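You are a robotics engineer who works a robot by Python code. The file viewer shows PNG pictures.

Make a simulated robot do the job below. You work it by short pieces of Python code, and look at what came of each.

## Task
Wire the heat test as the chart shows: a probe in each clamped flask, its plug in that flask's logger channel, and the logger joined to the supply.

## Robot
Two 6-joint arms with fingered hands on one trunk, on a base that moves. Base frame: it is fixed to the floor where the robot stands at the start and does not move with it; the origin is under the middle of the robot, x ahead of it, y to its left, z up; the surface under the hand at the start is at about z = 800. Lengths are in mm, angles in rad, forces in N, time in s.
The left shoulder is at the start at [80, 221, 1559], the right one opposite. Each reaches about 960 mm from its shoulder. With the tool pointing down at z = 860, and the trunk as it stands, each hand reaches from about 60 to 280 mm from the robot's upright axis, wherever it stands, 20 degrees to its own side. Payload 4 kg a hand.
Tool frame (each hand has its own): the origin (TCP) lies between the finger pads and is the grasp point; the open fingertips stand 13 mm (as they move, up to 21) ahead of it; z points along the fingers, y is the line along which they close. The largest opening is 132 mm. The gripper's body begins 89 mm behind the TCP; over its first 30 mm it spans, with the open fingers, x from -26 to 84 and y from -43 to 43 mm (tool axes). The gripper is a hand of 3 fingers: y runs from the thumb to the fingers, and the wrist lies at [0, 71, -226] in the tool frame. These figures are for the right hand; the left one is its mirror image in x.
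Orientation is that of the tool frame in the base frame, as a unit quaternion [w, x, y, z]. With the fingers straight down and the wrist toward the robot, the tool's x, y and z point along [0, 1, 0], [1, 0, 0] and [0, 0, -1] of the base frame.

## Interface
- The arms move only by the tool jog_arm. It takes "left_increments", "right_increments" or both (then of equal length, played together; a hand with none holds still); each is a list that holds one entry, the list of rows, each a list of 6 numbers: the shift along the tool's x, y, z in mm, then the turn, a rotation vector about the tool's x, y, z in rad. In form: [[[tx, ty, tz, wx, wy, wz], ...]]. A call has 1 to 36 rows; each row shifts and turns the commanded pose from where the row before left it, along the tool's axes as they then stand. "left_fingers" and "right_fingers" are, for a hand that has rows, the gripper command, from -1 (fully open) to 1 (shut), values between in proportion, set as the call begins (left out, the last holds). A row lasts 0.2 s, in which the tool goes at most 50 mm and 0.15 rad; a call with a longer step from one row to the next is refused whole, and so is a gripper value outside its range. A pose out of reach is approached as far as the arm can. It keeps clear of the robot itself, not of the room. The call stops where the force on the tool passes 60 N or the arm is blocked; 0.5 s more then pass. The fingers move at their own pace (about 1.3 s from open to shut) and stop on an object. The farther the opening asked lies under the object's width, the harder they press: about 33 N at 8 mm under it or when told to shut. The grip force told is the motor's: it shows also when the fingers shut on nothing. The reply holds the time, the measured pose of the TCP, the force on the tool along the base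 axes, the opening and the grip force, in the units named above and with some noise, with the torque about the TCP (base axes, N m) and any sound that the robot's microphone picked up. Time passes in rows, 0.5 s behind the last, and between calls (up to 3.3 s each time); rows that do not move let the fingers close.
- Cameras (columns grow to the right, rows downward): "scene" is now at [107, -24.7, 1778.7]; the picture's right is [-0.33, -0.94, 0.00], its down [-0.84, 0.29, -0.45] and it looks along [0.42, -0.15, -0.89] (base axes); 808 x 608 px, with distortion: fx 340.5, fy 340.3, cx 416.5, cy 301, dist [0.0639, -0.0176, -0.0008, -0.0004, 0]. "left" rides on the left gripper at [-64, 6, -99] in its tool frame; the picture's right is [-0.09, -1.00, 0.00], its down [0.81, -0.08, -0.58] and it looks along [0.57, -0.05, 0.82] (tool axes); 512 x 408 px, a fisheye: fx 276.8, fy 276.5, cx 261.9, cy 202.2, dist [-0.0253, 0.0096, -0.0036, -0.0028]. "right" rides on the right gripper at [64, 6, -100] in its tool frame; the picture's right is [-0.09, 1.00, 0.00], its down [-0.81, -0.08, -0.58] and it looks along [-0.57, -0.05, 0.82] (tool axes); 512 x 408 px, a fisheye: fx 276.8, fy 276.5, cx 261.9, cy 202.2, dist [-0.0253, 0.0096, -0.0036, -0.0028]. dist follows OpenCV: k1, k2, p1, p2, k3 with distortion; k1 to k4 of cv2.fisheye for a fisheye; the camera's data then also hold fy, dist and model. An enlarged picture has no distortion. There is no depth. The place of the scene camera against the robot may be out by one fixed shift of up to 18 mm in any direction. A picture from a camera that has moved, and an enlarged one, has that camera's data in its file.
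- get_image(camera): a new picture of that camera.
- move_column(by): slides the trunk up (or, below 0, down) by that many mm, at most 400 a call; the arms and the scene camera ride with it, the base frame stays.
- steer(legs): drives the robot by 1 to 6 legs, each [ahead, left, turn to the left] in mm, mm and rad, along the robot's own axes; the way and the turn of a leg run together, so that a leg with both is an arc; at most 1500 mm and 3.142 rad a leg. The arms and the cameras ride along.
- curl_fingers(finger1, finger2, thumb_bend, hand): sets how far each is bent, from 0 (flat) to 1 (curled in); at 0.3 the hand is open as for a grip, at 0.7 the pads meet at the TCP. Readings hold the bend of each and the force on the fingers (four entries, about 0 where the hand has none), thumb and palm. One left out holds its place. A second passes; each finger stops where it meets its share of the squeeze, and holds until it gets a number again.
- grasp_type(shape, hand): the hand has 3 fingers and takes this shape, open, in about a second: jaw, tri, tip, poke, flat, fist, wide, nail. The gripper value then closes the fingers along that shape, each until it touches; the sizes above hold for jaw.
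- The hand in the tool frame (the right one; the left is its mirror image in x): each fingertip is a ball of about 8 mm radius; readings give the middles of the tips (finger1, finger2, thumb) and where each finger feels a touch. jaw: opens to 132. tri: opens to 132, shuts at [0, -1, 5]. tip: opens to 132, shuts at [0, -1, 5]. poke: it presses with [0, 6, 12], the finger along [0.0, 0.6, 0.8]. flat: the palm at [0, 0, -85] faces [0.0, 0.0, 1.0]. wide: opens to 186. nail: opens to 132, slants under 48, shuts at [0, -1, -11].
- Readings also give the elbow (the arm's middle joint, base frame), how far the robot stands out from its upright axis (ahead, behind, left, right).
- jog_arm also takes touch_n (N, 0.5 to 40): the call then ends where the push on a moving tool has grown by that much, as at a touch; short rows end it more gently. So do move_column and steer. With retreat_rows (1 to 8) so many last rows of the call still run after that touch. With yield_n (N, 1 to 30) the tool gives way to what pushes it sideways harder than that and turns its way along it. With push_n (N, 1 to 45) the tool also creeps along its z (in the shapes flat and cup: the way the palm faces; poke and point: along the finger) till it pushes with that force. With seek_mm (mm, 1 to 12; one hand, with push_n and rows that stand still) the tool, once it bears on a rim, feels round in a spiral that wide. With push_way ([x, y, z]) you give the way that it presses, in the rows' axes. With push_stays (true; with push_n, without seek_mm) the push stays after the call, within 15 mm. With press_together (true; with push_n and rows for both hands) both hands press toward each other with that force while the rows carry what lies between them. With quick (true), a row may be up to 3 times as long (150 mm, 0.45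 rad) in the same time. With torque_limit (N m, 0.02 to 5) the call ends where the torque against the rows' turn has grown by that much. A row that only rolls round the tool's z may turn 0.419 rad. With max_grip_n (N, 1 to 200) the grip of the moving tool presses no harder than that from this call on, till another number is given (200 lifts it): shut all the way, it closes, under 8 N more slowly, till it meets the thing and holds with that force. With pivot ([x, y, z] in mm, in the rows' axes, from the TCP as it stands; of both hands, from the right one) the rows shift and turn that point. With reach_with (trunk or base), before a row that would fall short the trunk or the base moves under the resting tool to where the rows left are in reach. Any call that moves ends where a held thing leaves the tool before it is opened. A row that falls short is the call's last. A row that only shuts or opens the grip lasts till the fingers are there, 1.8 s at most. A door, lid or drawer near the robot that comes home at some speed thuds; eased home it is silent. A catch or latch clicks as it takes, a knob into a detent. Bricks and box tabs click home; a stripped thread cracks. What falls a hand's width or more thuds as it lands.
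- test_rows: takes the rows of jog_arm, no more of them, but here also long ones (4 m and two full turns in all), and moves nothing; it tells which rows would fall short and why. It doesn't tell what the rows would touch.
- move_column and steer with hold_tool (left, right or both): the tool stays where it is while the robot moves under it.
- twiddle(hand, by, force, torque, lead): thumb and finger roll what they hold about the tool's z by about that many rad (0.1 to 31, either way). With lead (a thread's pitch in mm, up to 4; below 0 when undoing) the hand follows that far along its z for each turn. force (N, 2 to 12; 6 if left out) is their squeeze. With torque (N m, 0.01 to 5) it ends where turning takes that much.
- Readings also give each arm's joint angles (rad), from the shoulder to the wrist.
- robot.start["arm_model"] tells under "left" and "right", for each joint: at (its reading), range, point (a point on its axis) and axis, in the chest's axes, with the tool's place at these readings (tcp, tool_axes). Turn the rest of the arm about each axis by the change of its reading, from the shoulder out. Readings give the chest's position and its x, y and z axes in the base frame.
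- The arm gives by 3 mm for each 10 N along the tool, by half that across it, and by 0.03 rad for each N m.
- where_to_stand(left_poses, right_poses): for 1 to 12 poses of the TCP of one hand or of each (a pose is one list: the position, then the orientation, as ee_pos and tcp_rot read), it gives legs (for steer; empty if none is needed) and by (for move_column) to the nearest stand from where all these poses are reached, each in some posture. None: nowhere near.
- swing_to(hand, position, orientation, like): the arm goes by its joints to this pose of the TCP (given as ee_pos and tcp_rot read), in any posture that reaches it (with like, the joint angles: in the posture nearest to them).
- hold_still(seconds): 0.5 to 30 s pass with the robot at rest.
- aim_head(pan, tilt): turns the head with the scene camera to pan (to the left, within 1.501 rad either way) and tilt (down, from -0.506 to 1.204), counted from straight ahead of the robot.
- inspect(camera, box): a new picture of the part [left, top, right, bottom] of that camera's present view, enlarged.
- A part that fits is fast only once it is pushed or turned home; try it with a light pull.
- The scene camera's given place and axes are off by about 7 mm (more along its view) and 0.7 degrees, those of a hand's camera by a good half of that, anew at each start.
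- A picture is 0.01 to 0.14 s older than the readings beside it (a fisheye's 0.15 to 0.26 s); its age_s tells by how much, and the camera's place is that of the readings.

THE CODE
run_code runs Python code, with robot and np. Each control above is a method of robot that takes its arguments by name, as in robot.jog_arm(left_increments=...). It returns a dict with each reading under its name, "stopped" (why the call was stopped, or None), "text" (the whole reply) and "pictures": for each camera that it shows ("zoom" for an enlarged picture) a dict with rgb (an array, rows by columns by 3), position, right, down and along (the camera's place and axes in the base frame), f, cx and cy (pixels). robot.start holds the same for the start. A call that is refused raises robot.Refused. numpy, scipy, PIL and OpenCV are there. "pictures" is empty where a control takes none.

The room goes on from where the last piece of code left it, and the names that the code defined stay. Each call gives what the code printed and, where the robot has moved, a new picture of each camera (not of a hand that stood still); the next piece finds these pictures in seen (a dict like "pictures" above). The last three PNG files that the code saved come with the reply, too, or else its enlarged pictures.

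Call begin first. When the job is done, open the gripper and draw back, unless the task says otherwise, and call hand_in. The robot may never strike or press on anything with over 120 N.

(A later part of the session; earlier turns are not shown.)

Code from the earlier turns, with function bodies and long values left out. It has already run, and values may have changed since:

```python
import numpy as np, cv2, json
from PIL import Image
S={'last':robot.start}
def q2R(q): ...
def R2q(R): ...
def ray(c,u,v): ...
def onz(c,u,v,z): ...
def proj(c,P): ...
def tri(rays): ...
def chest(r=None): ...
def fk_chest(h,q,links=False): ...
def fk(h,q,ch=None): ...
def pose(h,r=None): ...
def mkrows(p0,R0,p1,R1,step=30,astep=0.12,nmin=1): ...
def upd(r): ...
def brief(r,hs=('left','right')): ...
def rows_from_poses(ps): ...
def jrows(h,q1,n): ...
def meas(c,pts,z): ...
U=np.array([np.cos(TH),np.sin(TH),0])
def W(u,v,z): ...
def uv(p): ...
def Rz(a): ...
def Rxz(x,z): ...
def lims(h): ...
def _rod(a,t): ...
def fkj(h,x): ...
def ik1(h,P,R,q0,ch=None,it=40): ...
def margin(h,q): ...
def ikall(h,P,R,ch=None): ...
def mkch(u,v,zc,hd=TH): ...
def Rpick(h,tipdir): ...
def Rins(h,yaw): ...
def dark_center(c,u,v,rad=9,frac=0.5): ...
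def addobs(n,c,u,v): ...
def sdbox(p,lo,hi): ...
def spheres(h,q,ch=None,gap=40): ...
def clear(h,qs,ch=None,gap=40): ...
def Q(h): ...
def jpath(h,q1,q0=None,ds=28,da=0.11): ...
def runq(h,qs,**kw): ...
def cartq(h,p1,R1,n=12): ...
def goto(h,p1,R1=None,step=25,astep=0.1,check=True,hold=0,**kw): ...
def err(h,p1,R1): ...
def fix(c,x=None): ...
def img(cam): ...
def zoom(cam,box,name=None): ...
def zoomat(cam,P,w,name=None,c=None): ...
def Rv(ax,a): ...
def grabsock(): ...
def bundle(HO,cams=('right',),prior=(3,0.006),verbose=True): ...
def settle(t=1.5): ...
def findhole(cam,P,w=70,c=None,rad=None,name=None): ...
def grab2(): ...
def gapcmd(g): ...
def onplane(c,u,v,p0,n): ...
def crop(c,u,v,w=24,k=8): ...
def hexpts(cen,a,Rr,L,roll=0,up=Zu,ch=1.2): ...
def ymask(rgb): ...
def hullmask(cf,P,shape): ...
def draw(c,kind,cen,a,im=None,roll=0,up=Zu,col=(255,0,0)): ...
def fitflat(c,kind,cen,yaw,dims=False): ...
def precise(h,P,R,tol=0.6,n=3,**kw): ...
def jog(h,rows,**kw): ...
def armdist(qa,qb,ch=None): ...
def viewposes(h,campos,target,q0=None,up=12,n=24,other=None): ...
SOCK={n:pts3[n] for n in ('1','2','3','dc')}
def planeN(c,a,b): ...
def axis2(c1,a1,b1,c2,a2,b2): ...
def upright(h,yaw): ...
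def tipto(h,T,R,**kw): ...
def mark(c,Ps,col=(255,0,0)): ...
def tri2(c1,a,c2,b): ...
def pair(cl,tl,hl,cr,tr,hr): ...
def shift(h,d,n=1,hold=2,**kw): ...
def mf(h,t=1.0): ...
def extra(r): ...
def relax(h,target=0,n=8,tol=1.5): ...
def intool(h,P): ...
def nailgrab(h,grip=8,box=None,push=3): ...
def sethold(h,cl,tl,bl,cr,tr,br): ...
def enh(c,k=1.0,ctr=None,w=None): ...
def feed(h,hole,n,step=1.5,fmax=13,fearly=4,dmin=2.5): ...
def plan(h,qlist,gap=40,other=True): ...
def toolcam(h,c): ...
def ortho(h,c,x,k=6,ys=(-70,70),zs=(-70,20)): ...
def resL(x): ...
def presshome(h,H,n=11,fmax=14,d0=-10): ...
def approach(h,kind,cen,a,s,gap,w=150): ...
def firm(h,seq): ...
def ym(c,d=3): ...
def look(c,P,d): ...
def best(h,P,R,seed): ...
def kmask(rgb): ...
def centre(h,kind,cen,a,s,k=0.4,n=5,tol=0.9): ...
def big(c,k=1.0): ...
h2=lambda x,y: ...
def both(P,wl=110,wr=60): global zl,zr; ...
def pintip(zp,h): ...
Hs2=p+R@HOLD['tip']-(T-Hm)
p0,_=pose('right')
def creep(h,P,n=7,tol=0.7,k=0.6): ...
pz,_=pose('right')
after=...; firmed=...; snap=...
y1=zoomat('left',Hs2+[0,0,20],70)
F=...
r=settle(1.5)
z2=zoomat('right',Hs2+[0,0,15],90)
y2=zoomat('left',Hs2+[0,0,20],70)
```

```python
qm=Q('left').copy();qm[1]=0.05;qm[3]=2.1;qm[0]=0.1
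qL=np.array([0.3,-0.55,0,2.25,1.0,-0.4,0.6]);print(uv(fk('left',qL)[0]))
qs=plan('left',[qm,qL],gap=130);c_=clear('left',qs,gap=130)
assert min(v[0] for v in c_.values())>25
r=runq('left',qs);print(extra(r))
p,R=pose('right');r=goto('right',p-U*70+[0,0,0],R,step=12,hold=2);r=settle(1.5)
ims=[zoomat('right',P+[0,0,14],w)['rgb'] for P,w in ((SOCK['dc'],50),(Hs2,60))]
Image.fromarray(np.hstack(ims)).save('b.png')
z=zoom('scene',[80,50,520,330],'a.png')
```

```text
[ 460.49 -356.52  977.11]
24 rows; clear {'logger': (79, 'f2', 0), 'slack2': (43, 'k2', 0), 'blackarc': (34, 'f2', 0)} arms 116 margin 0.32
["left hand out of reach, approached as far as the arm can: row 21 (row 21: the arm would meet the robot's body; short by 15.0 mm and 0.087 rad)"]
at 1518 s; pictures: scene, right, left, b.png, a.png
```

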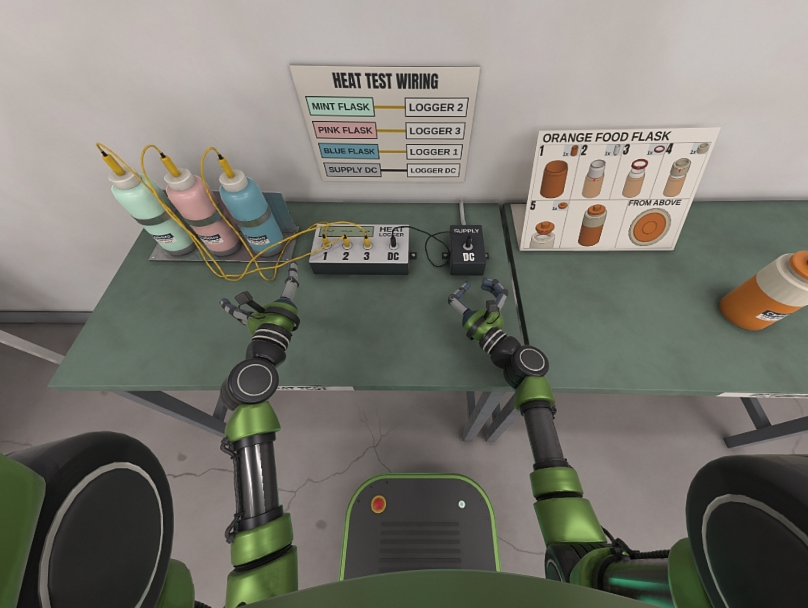

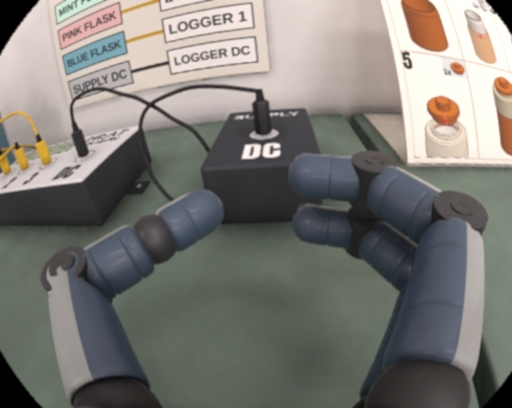

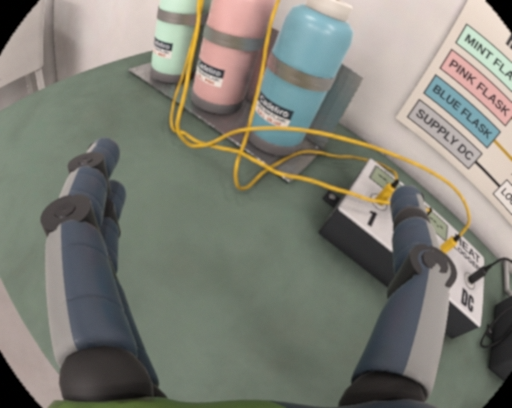

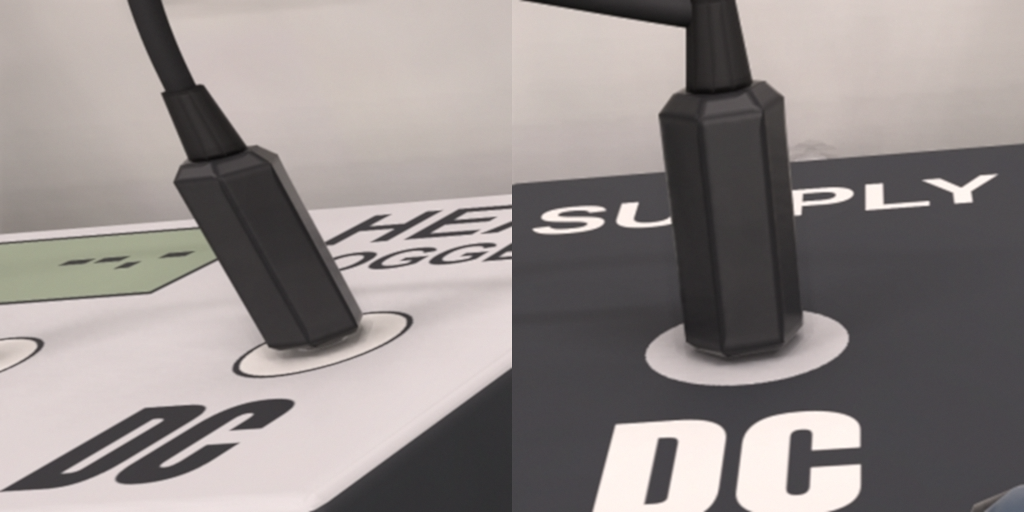

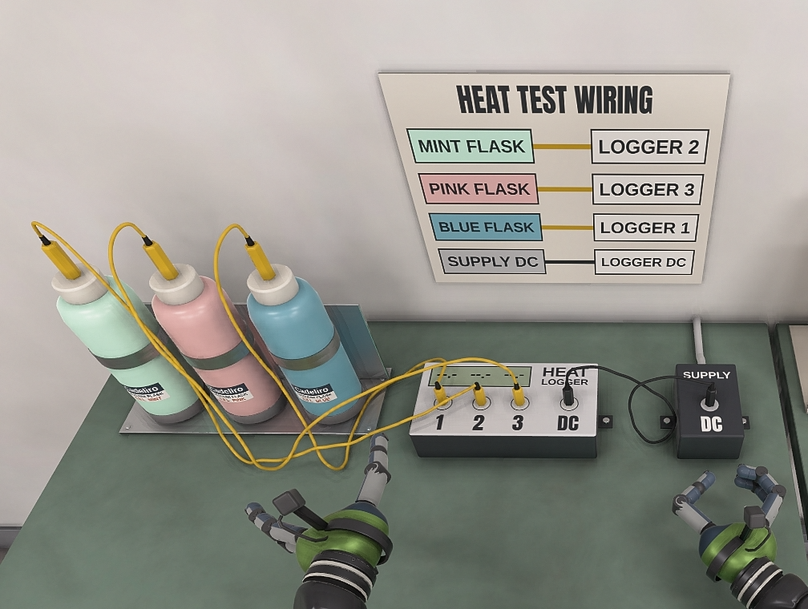

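```python
p,R=pose('right');pS=p.copy()
r=goto('right',p-[0,0,15],R,step=8,hold=2);r=settle(1.5);print(uv(pose('right')[0]),clear('right',[Q('right')],gap=26))
zS=zoomat('right',SOCK['sup']+[0,0,14],42)
d=SOCK['dc']-SOCK['sup'];d[2]=0
q,e=ik1('right',pose('right')[0]+d,R,Q('right'));print(np.round(q,2),e,clear('right',[q],gap=26),armdist(Q('left'),q))
r=goto('right',pose('right')[0]+d,R,step=15,hold=2);r=settle(1.5);print(extra(r))
zD=zoomat('right',SOCK['dc']+[0,0,12],42);z3=zoomat('right',SOCK['3']+[0,0,12],42)
Image.fromarray(np.hstack([z3['rgb'],zD['rgb'],zS['rgb']])).save('a.png')
```

```text
[ 578.45 -846.16  866.4 ] {'table': (15, 'wrist', 0), 'supply': (70, 'f2', 0)}
[-0.62 -0.04  0.    1.45  2.43 -0.2  -0.86] 0.0016606950534080154 {'table': (15, 'wrist', 0), 'logger': (67, 'f2', 0), 'slack2': (78, 'th', 0)} 149.4995965469031
[]
at 1526 s; pictures: scene, right, a.png
```

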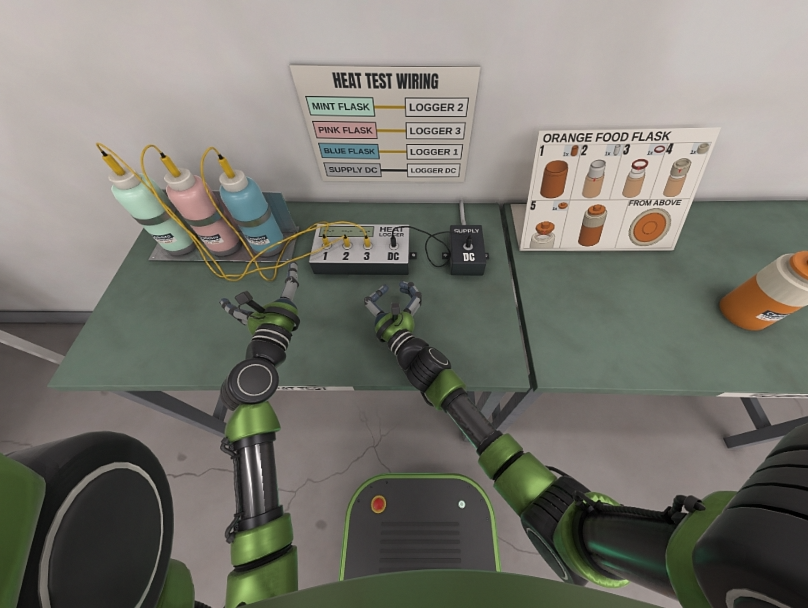

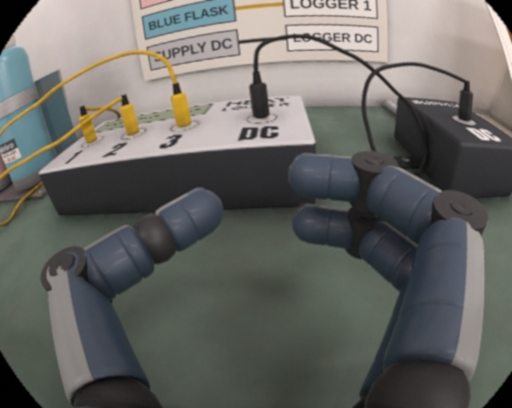

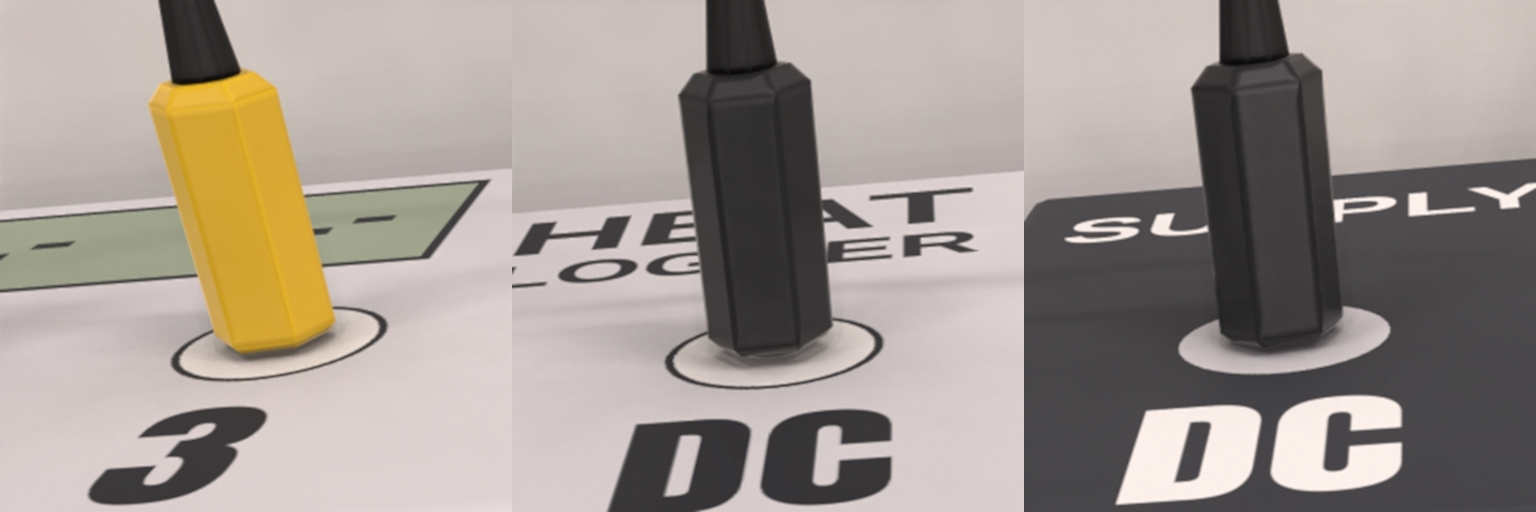

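```python
def seat(z,P0,kind):
    cf=fix(z);rgb=z['rgb'];a=cv2.GaussianBlur(rgb.astype(np.float32),(0,0),0.8)
    return cf,a
zs=[('3',zoomat('right',SOCK['3']+[0,0,1],24)),('dc',zoomat('right',SOCK['dc']+[0,0,0],24))]
def crop(z,P,k=2,half=170):
    u,v=proj(fix(z),P)[0];M=np.array([[k,0,half*k-u*k],[0,k,half*k*0.75-v*k]],float)
    im=cv2.warpAffine(z['rgb'],M,(half*2*k,int(half*1.5*k)),flags=cv2.INTER_CUBIC);return np.clip(255*(im/255.)**0.7,0,255).astype(np.uint8)
Image.fromarray(np.hstack([crop(z3,SOCK['3'],3,130),crop(zD,SOCK['dc'],3,130)])).save('a.png')
Image.fromarray(np.hstack([crop(zS,SOCK['sup'],3,130),crop(zD,SOCK['dc'],3,130)])).save('b.png')
for z_,P in ((z3,SOCK['3']),(zD,SOCK['dc']),(zS,SOCK['sup'])):
    c=fix(z_);print(np.round(proj(c,P+[0,0,1])[0]-proj(c,P)[0],2)*3)
```

```text
[ -6.39 -23.91]
[ -2.4  -25.08]
[ -2.31 -24.84]
at 1526 s; pictures: a.png, b.png
```

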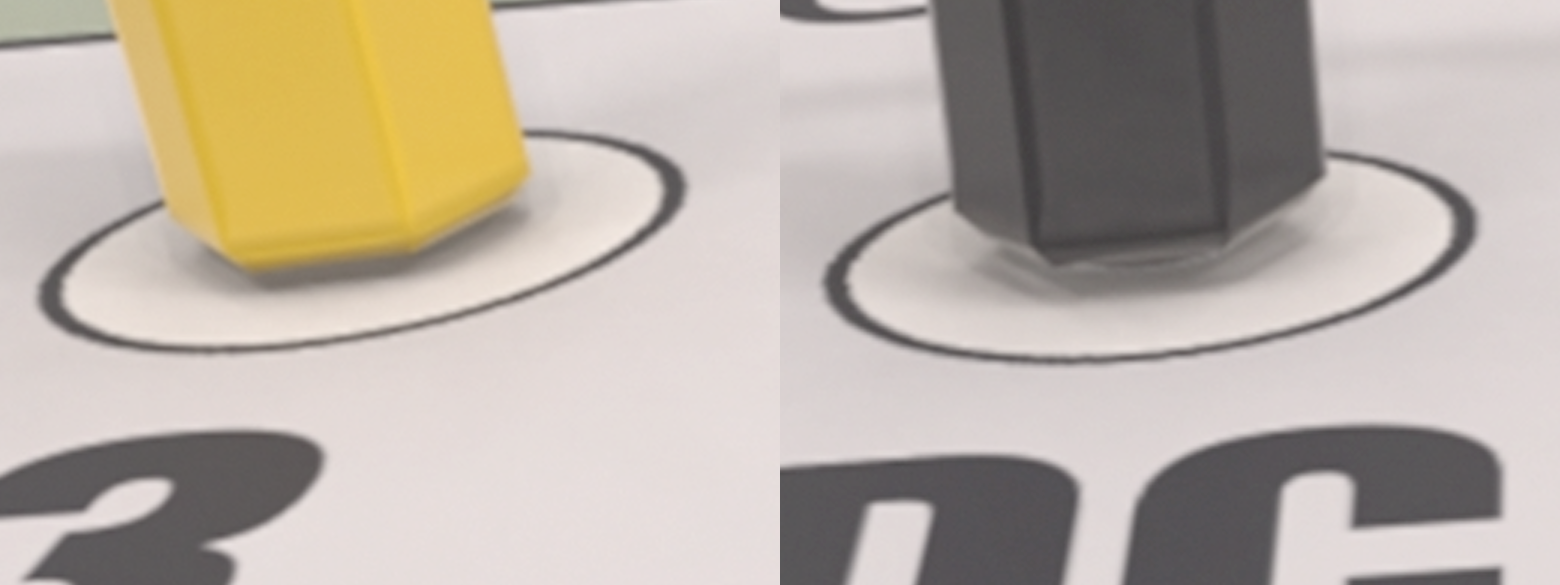

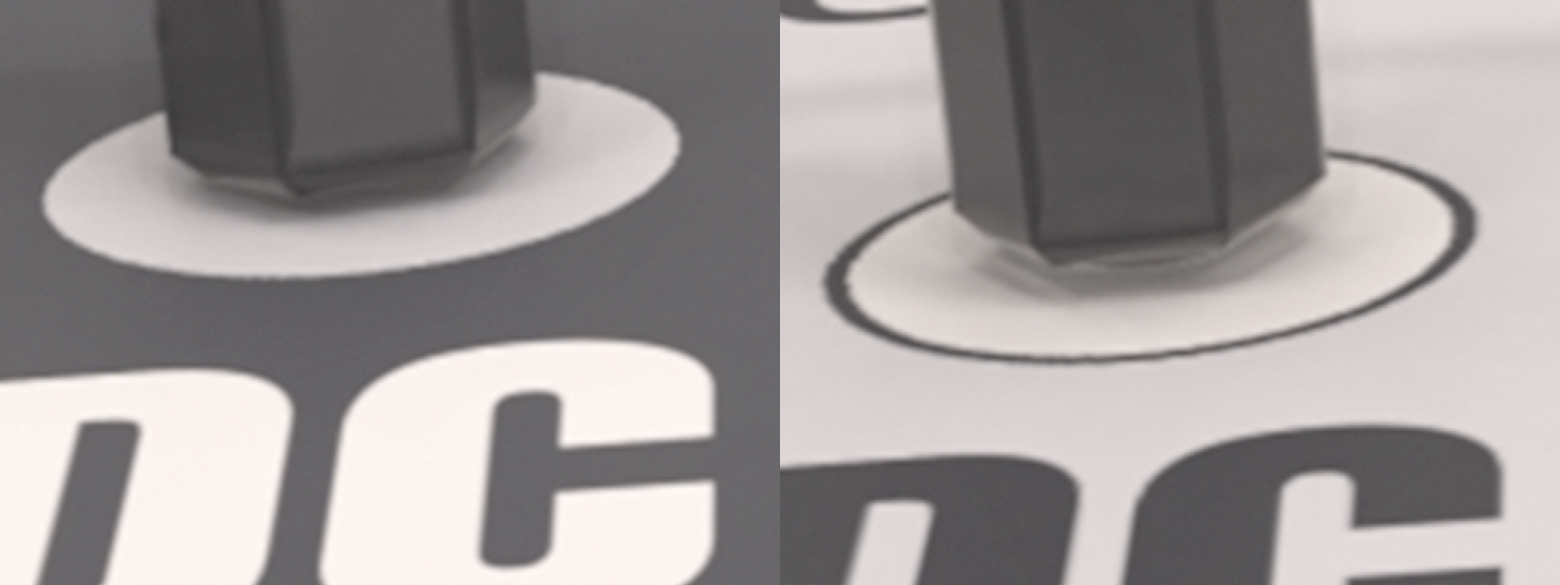

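```python
c=fix(img('right'));p,R=pose('right')
Pz=onz(c,259,262,p[2]-33);ref=R.T@(Pz-p);print('reference hole in tool',ref)
c=fix(zD);Hr=onz(c,774.5-512,352.5,853);print(uv(Hr),uv(SOCK['dc']))
for yaw in (0.2,0.3,0.4):
    Rr=Rins('right',yaw);q=best('right',Hr-Rr@ref,Rr,Q('right'));print(clear('right',[q],gap=24),round(armdist(Q('left'),q)))
Rr=Rins('right',0.3);Pt=Hr-Rr@ref
r=goto('right',Pt-Rr[:,2]*60,Rr,step=12,astep=0.05,hold=2,right_fingers=gapcmd(24));r=settle(1.5);print(extra(r))
z_=zoomat('right',Hr+[0,0,10],100,'a.png')
```

```text
reference hole in tool [-33.    -0.94  -8.28]
[ 723.43 -640.71  853.  ] [ 712.77 -642.13  854.76]
[-0.37  0.35  0.    1.01  1.92 -0.56 -0.4 ] 0.0 0.95
{'table': (34, 'wrist', 0), 'logger': (11, 'f2', 0), 'slack2': (-3, 'kt', 0), 'blackarc': (-29, 'k1', 0)} 179
[-0.33  0.37  0.    0.98  1.84 -0.69 -0.34] 0.0 0.95
{'table': (34, 'wrist', 0), 'logger': (11, 'f2', 0), 'supply': (72, 'wrist', 0), 'slack2': (1, 'kt', 0), 'blackarc': (-34, 'k2', 0)} 187
[-0.29  0.4   0.    0.94  1.79 -0.83 -0.32] 0.01 0.9
{'table': (34, 'wrist', 0), 'logger': (11, 'f2', 0), 'supply': (57, 'wrist', 0), 'slack2': (5, 'kt', 0), 'blackarc': (-34, 'k2', 0)} 196
[]
at 1529 s; pictures: scene, right, a.png
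```

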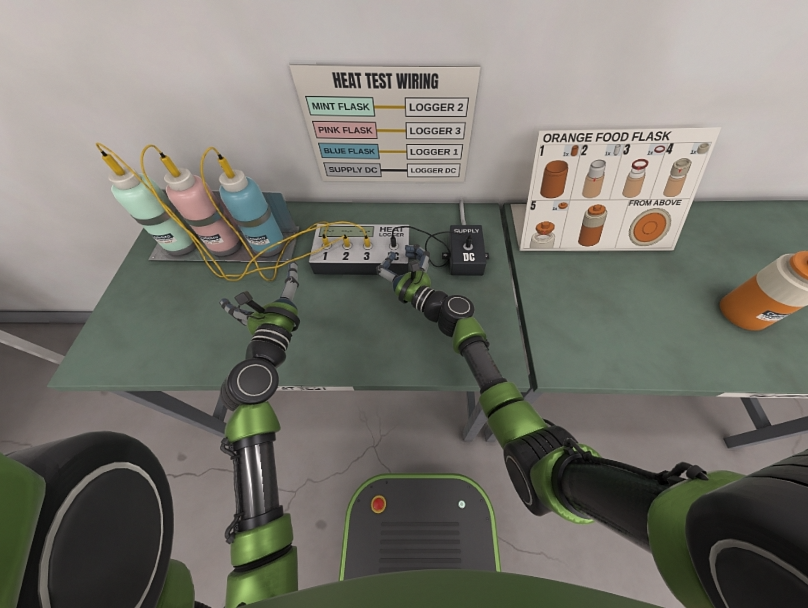

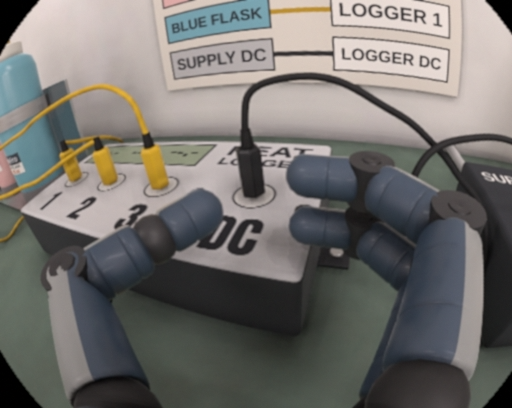

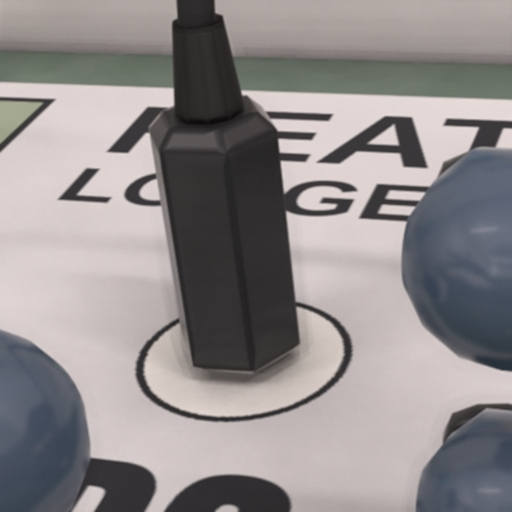

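```python
Hr=onz(fix(z_),244,360,853.5);print(uv(Hr))
Hr2=Hr.copy();Hr2[2]=853
Pt=Hr2-Rr@ref;print(uv(Pt))
r=goto('right',Pt-Rr[:,2]*14,Rr,step=6,hold=2,touch_n=4);r=settle(1.5);print(extra(r),uv(pose('right')[0]))
z_=zoomat('right',Hr+[0,0,12],150,'a.png')
```

```text
[ 715.66 -640.48  853.5 ]
[ 723.84 -638.92  886.  ]
[] [ 710.5  -644.06  885.5 ]
at 1533 s; pictures: scene, right, a.png
```

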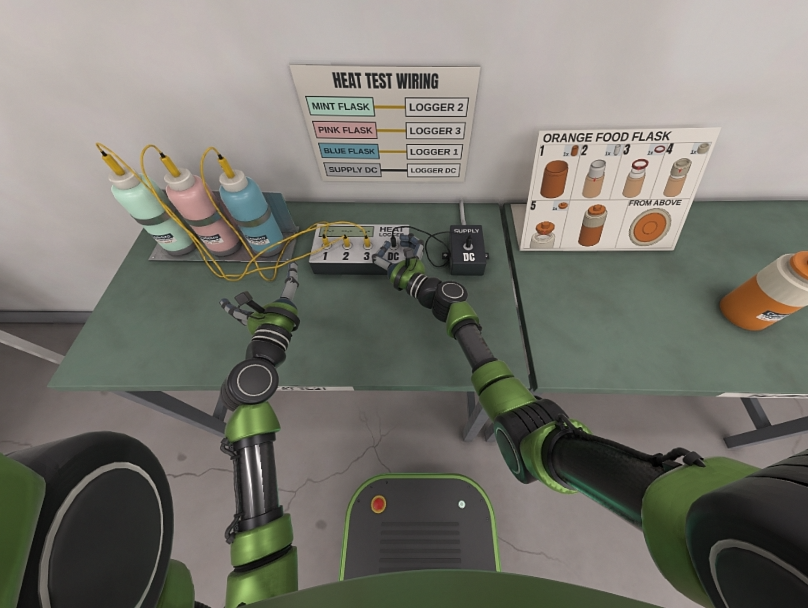

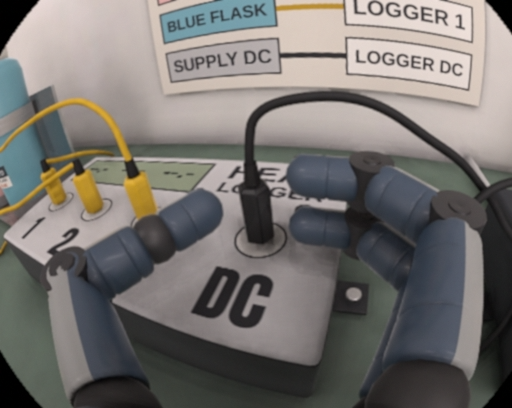

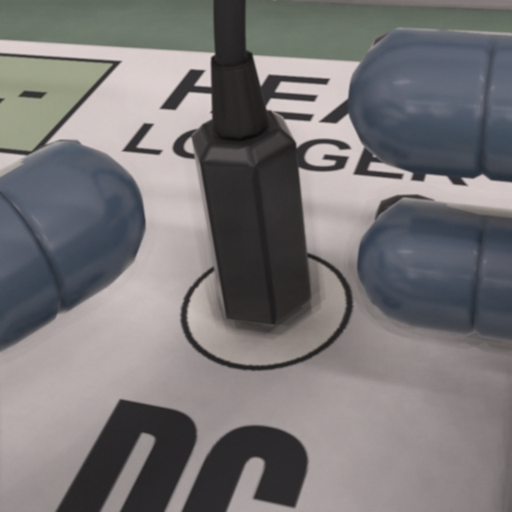

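```python
Hr=onz(fix(z_),267,307,853);print(uv(Hr))
Pt=Hr-Rr@ref-[0,0,0.5];print(uv(Pt))
r=goto('right',Pt,Rr,step=3,hold=2,touch_n=4);creep('right',Pt,n=4)
r=settle(0.8);z1=zoomat('right',Hr+[0,0,20],150)
r=jog('right',[[0]*6]*10,max_grip_n=6,right_fingers=1.0);r=settle(1.5);F=mf('right');r=S['last'];print('F uv',uv(F),r['right_finger_gap'],r['right_fingertips'],r['right_finger forces'],r.get('right_touch'))
z2=zoomat('right',Hr+[0,0,20],150)
Image.fromarray(np.hstack([z1['rgb'],z2['rgb']])).save('a.png')
```

```text
[ 716.97 -640.52  853.  ]
[ 725.16 -638.97  885.5 ]
err [ 1.69  1.06 -0.2 ]
F uv [-0.04  0.22  0.27] 8.6 [[11.8, 7.1, -11.0], [-11.8, 12.4, -10.8], [0.5, -14.3, -11.8]] [1.2, 1.6, 0.1, 0.0, 3.5, 0.0] [[10.8, 0.9, -10.7], [-12.2, 6.1, -13.7], [-0.2, -8.5, -10.5]]
at 1548 s; pictures: scene, right, a.png
```

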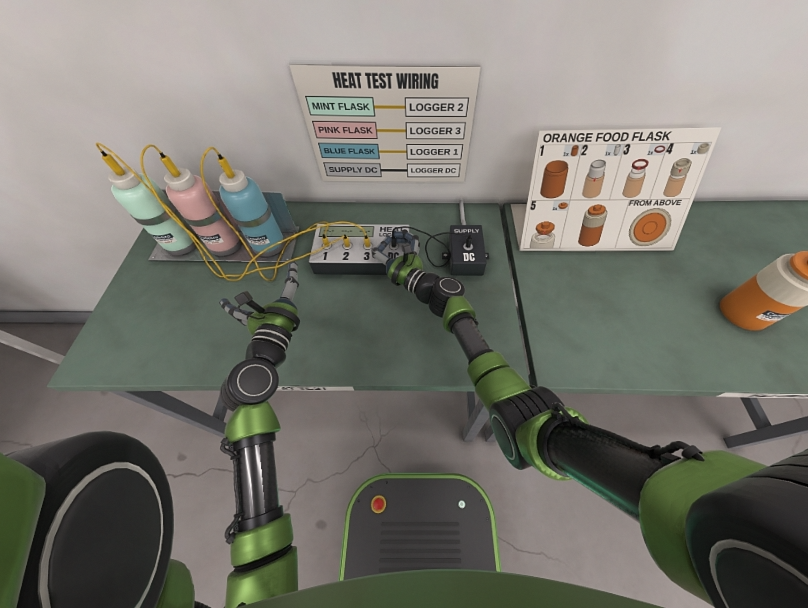

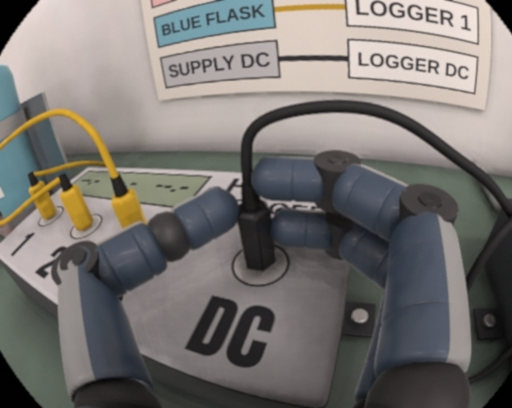

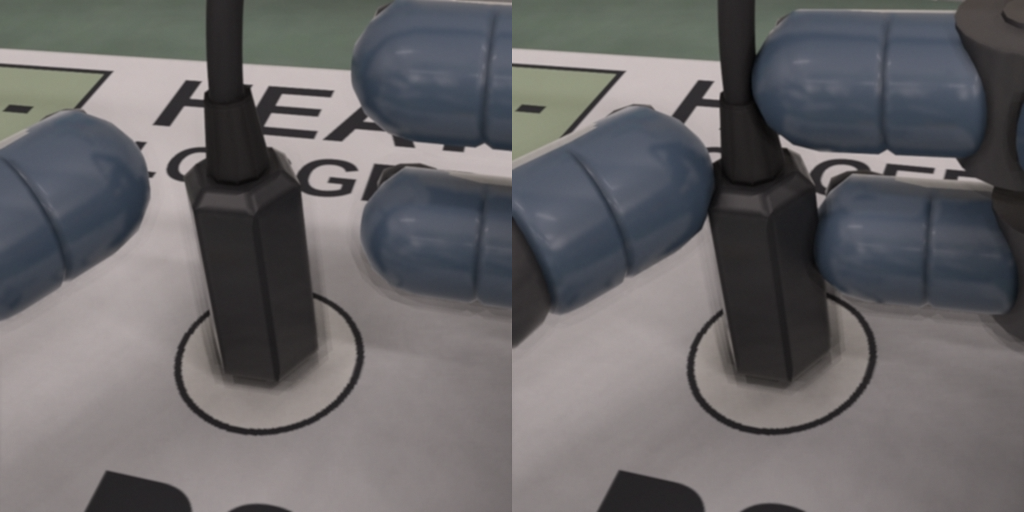

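```python
pz,_=pose('right');F=np.zeros(3);firmed=False
for i in range(24):
    lat=np.array([F[0],F[1],0.]);lat=lat*0.12 if np.linalg.norm(lat)>1.5 else lat*0
    kw={}
    if F[2]>5 and not firmed: kw=dict(max_grip_n=13,right_fingers=1.0);firmed=True
    r=shift('right',lat+[0,0,-1.2],2,hold=0,**kw);e=extra(r);F=mf('right',0.6);r=S['last'];e+=extra(r)
    print('d',uv(pose('right')[0]-pz),'F',uv(F),'f1',r['right_fingertips'][0],r['right_finger forces'],e)
    if F[2]>16 or pose('right')[0][2]<873.5: break
r=settle(0.6)
z3_=zoomat('right',Hr+[0,0,20],150)
Image.fromarray(np.hstack([z2['rgb'],z3_['rgb']])).save('a.png')
```

```text
d [-0.09  0.03 -0.4 ] F [-0.34 -0.23  2.1 ] f1 [11.8, 7.1, -11.0] [1.7, 1.8, 0.0, 0.0, 4.1, 0.0] []
d [ 2.08 -0.41 -0.8 ] F [-0.13  0.48  4.22] f1 [11.8, 7.1, -11.0] [2.0, 2.0, 0.1, 0.0, 5.0, 0.0] []
d [ 2.18 -0.44 -1.1 ] F [-0.05  0.56  5.14] f1 [11.8, 7.1, -11.0] [2.0, 2.0, 0.0, 0.0, 5.2, 0.0] []
d [2.62 1.73 0.1 ] F [-0.58  0.56  7.17] f1 [12.3, 6.6, -10.1] [4.4, 4.6, 0.0, 0.0, 10.9, 0.0] []
d [ 3.57  2.03 -2.5 ] F [-0.25 -0.01  8.65] f1 [12.3, 6.6, -10.1] [4.7, 5.0, 0.0, 0.0, 10.9, 0.0] []
d [ 3.96  2.22 -2.8 ] F [-1.23  0.35 11.03] f1 [12.3, 6.6, -10.1] [5.0, 5.0, 0.0, 0.0, 11.3, 0.1] []
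d [ 3.61  2.13 -1.8 ] F [-0.62  0.04 11.66] f1 [12.3, 6.6, -10.1] [5.1, 5.4, 0.0, 0.0, 11.1, 0.0] []
d [ 2.05  1.61 -2.3 ] F [-2.14  0.12 13.58] f1 [12.3, 6.6, -10.1] [5.8, 5.4, 0.0, 0.1, 11.9, 0.0] []
d [ 2.2   1.45 -2.6 ] F [-1.68  0.69 13.95] f1 [12.3, 6.6, -10.1] [5.9, 4.8, 0.0, 0.0, 12.5, 0.1] []
d [ 2.12  2.43 -4.3 ] F [-0.39  0.77 13.67] f1 [12.3, 6.6, -10.1] [6.2, 4.9, 0.0, 0.0, 11.9, 0.0] []
d [ 2.27  1.64 -4.7 ] F [-0.88  0.82 14.36] f1 [12.3, 6.6, -10.1] [6.9, 4.5, 0.0, 0.0, 12.2, 0.0] []
d [ 2.74  1.16 -6.6 ] F [-1.72  0.99 15.08] f1 [12.3, 6.6, -10.1] [7.8, 4.4, 0.1, 0.0, 12.9, 0.0] []
d [ 1.9   2.09 -6.4 ] F [-1.79 -0.35 16.71] f1 [12.3, 6.6, -10.1] [10.2, 5.1, 0.0, 0.1, 11.8, 0.1] []
at 1564 s; pictures: scene, right, a.png
```

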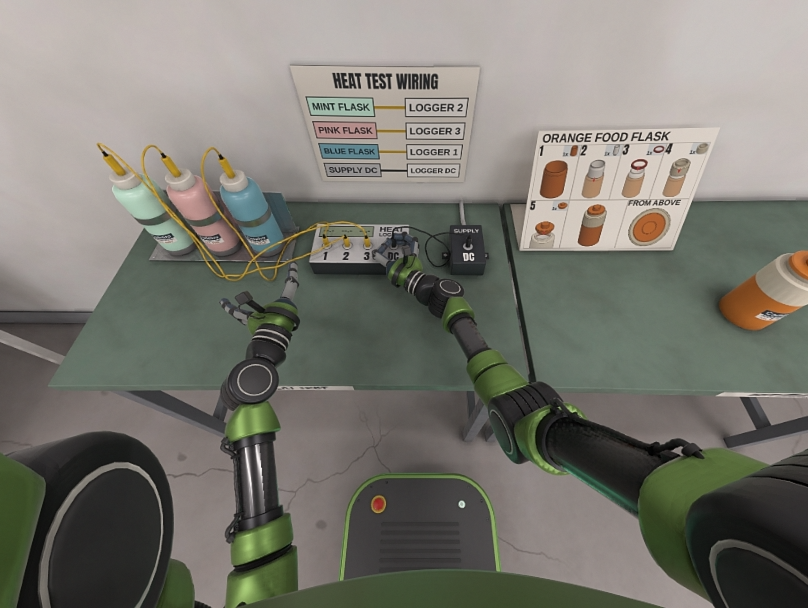

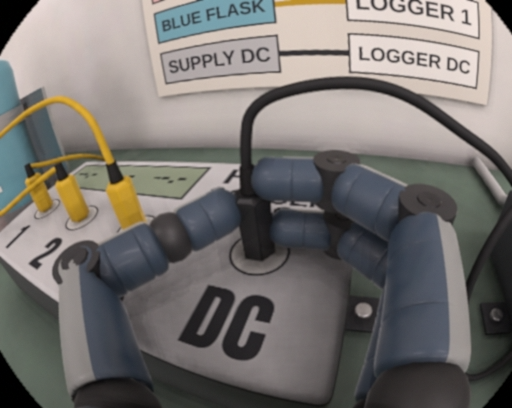

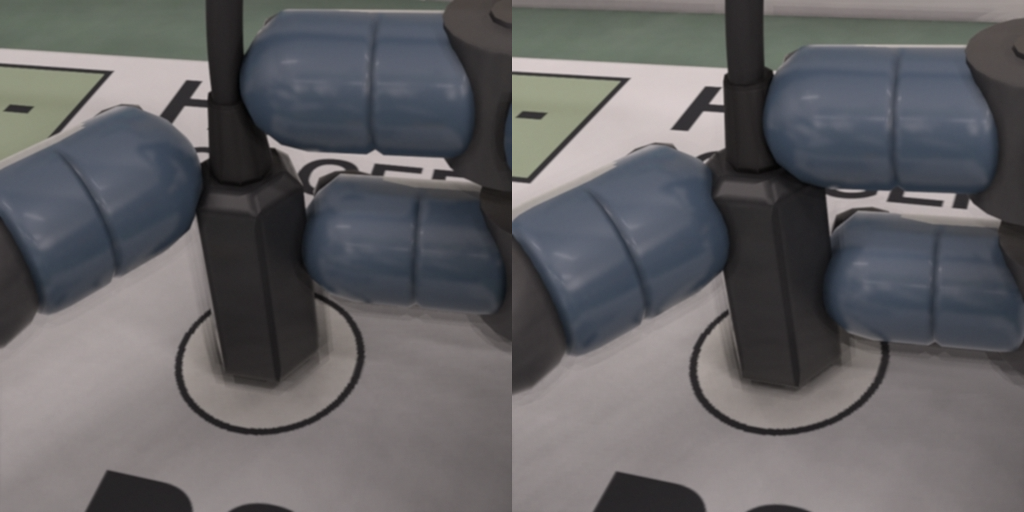

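```python
F=relax('right',3)
r=jog('right',[[0]*6]*6,right_fingers=gapcmd(26));r=settle(1.0);print(r['right_finger_gap'],extra(r))
r=jog('right',[[0,0,-7,0,0,0]]*12,touch_n=5);print(r['stopped'],extra(r))
r=goto('right',W(590,-670,872),Rr,step=10,hold=2);r=settle(1.5);print(extra(r))
zz={k:zoomat('right',SOCK[k]+[0,0,12],42) for k in ('1','2','3','dc')};zz['sup']=zoomat('right',SOCK['sup']+[0,0,14],42)
Image.fromarray(np.hstack([zz[k]['rgb'] for k in '123'])).save('a.png')
Image.fromarray(np.hstack([crop(zz['3'],SOCK['3'],3,130),crop(zz['dc'],SOCK['dc'],3,130)])).save('b.png')
```

```text
relax F [-1.02 -0.01  4.22] [ 725.3  -638.12  880.2 ]
27.1 []
None []
[]
at 1580 s; pictures: scene, right, a.png, b.png
```

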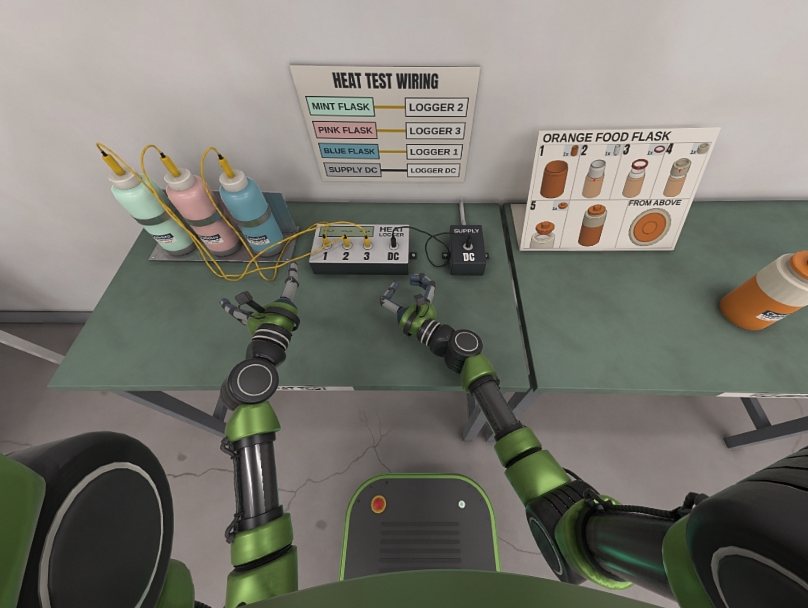

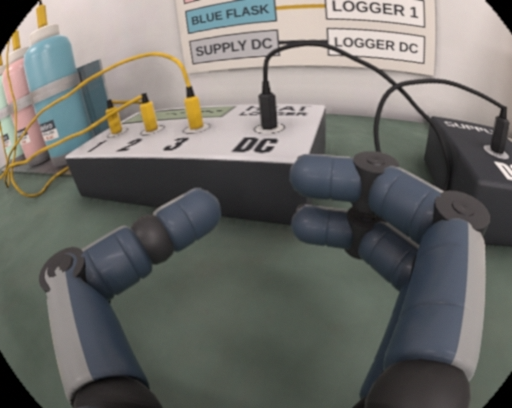

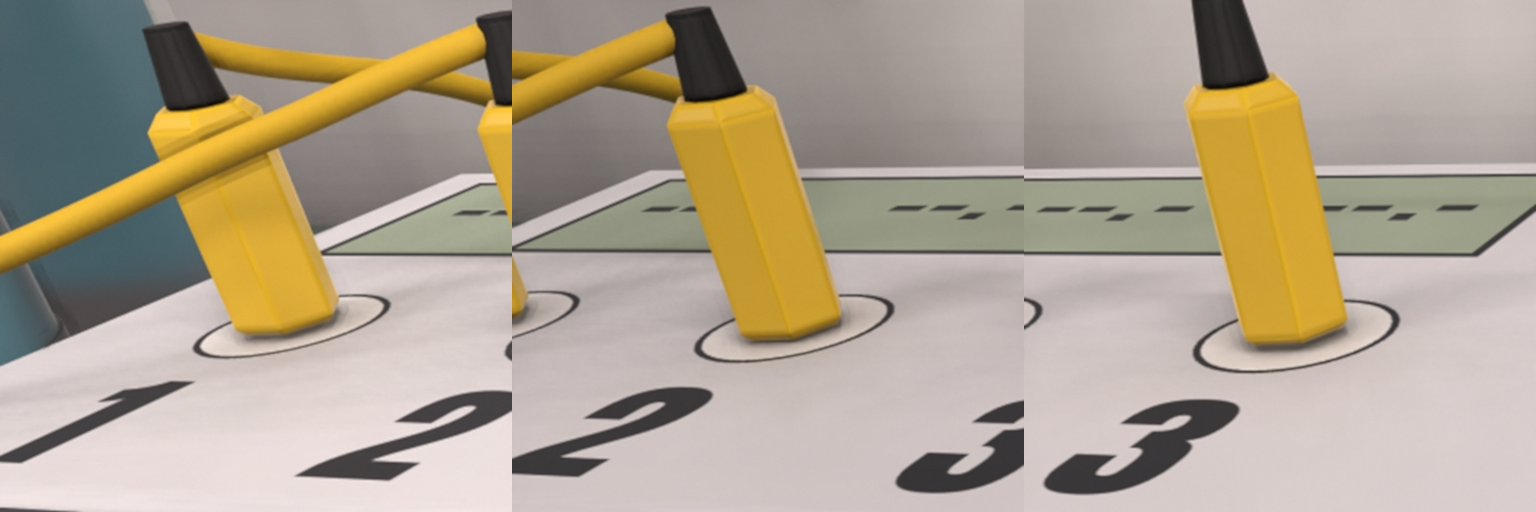

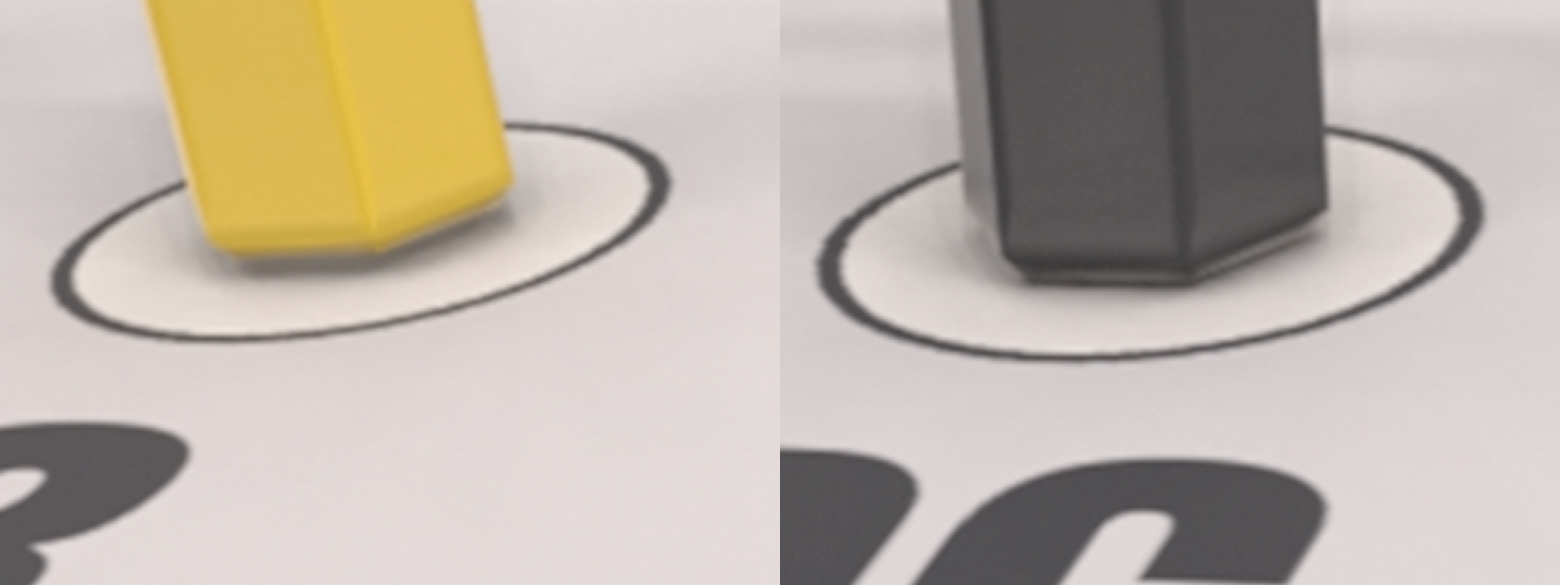

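```python
r=goto('right',W(545,-800,960),Rins('right',0.1),step=15,hold=1);print(extra(r))
Rl=Rins('left',0.55)@Rv([0,1,0],-0.25)
print(np.round(uv(Rl[:,2]),2))
if Rl[2,2]<0: Rl=Rins('left',0.55)@Rv([0,1,0],0.25)
q=best('left',W(560,-270,1030),Rl,[0.3,-0.2,0,2.0,0.6,-0.5,1.0])
qs=plan('left',[q],gap=130);c_=clear('left',qs,gap=130);print(np.round(Q('left'),2))
```

```text
[]
[0.83 0.51 0.25]
[ 0.56 -0.16  0.    1.89  1.67 -0.71 -0.14] 0.0 0.68
10 rows; clear {'slack2': (77, 'th', 6), 'hang': (57, 'th', 9)} arms 247 margin 0.34
[ 0.27 -0.45  0.    2.23  1.   -0.5   0.93]
at 1583 s; pictures: scene, right
```

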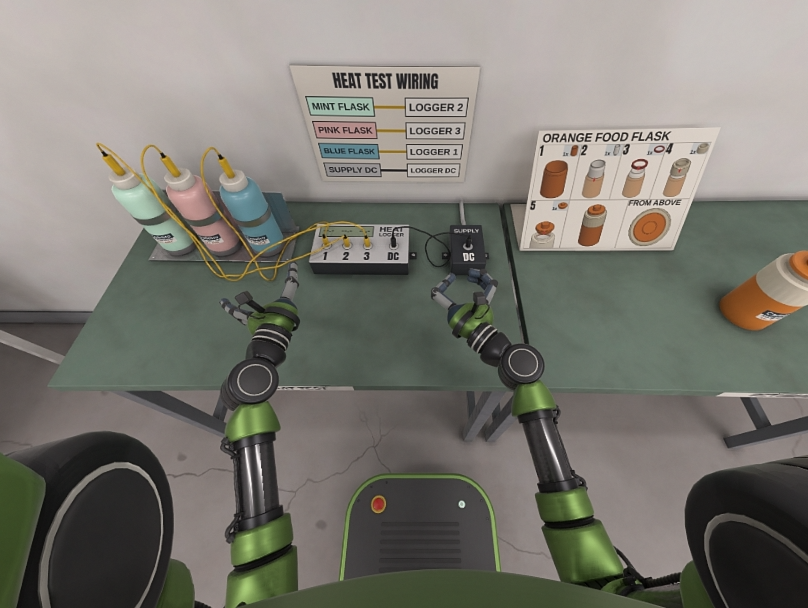

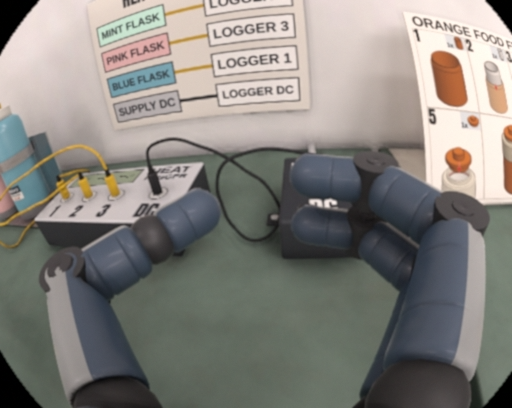

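```python
r=runq('left',qs);r=settle(1.5);print(extra(r))
ims=[zoomat('left',W(758,v_,1048),w)['rgb'] for v_,w in ((-41,60),(-161,70),(-281,80))]
Image.fromarray(np.hstack(ims)).save('a.png')
```

```text
[]
at 1585 s; pictures: scene, left, a.png
```

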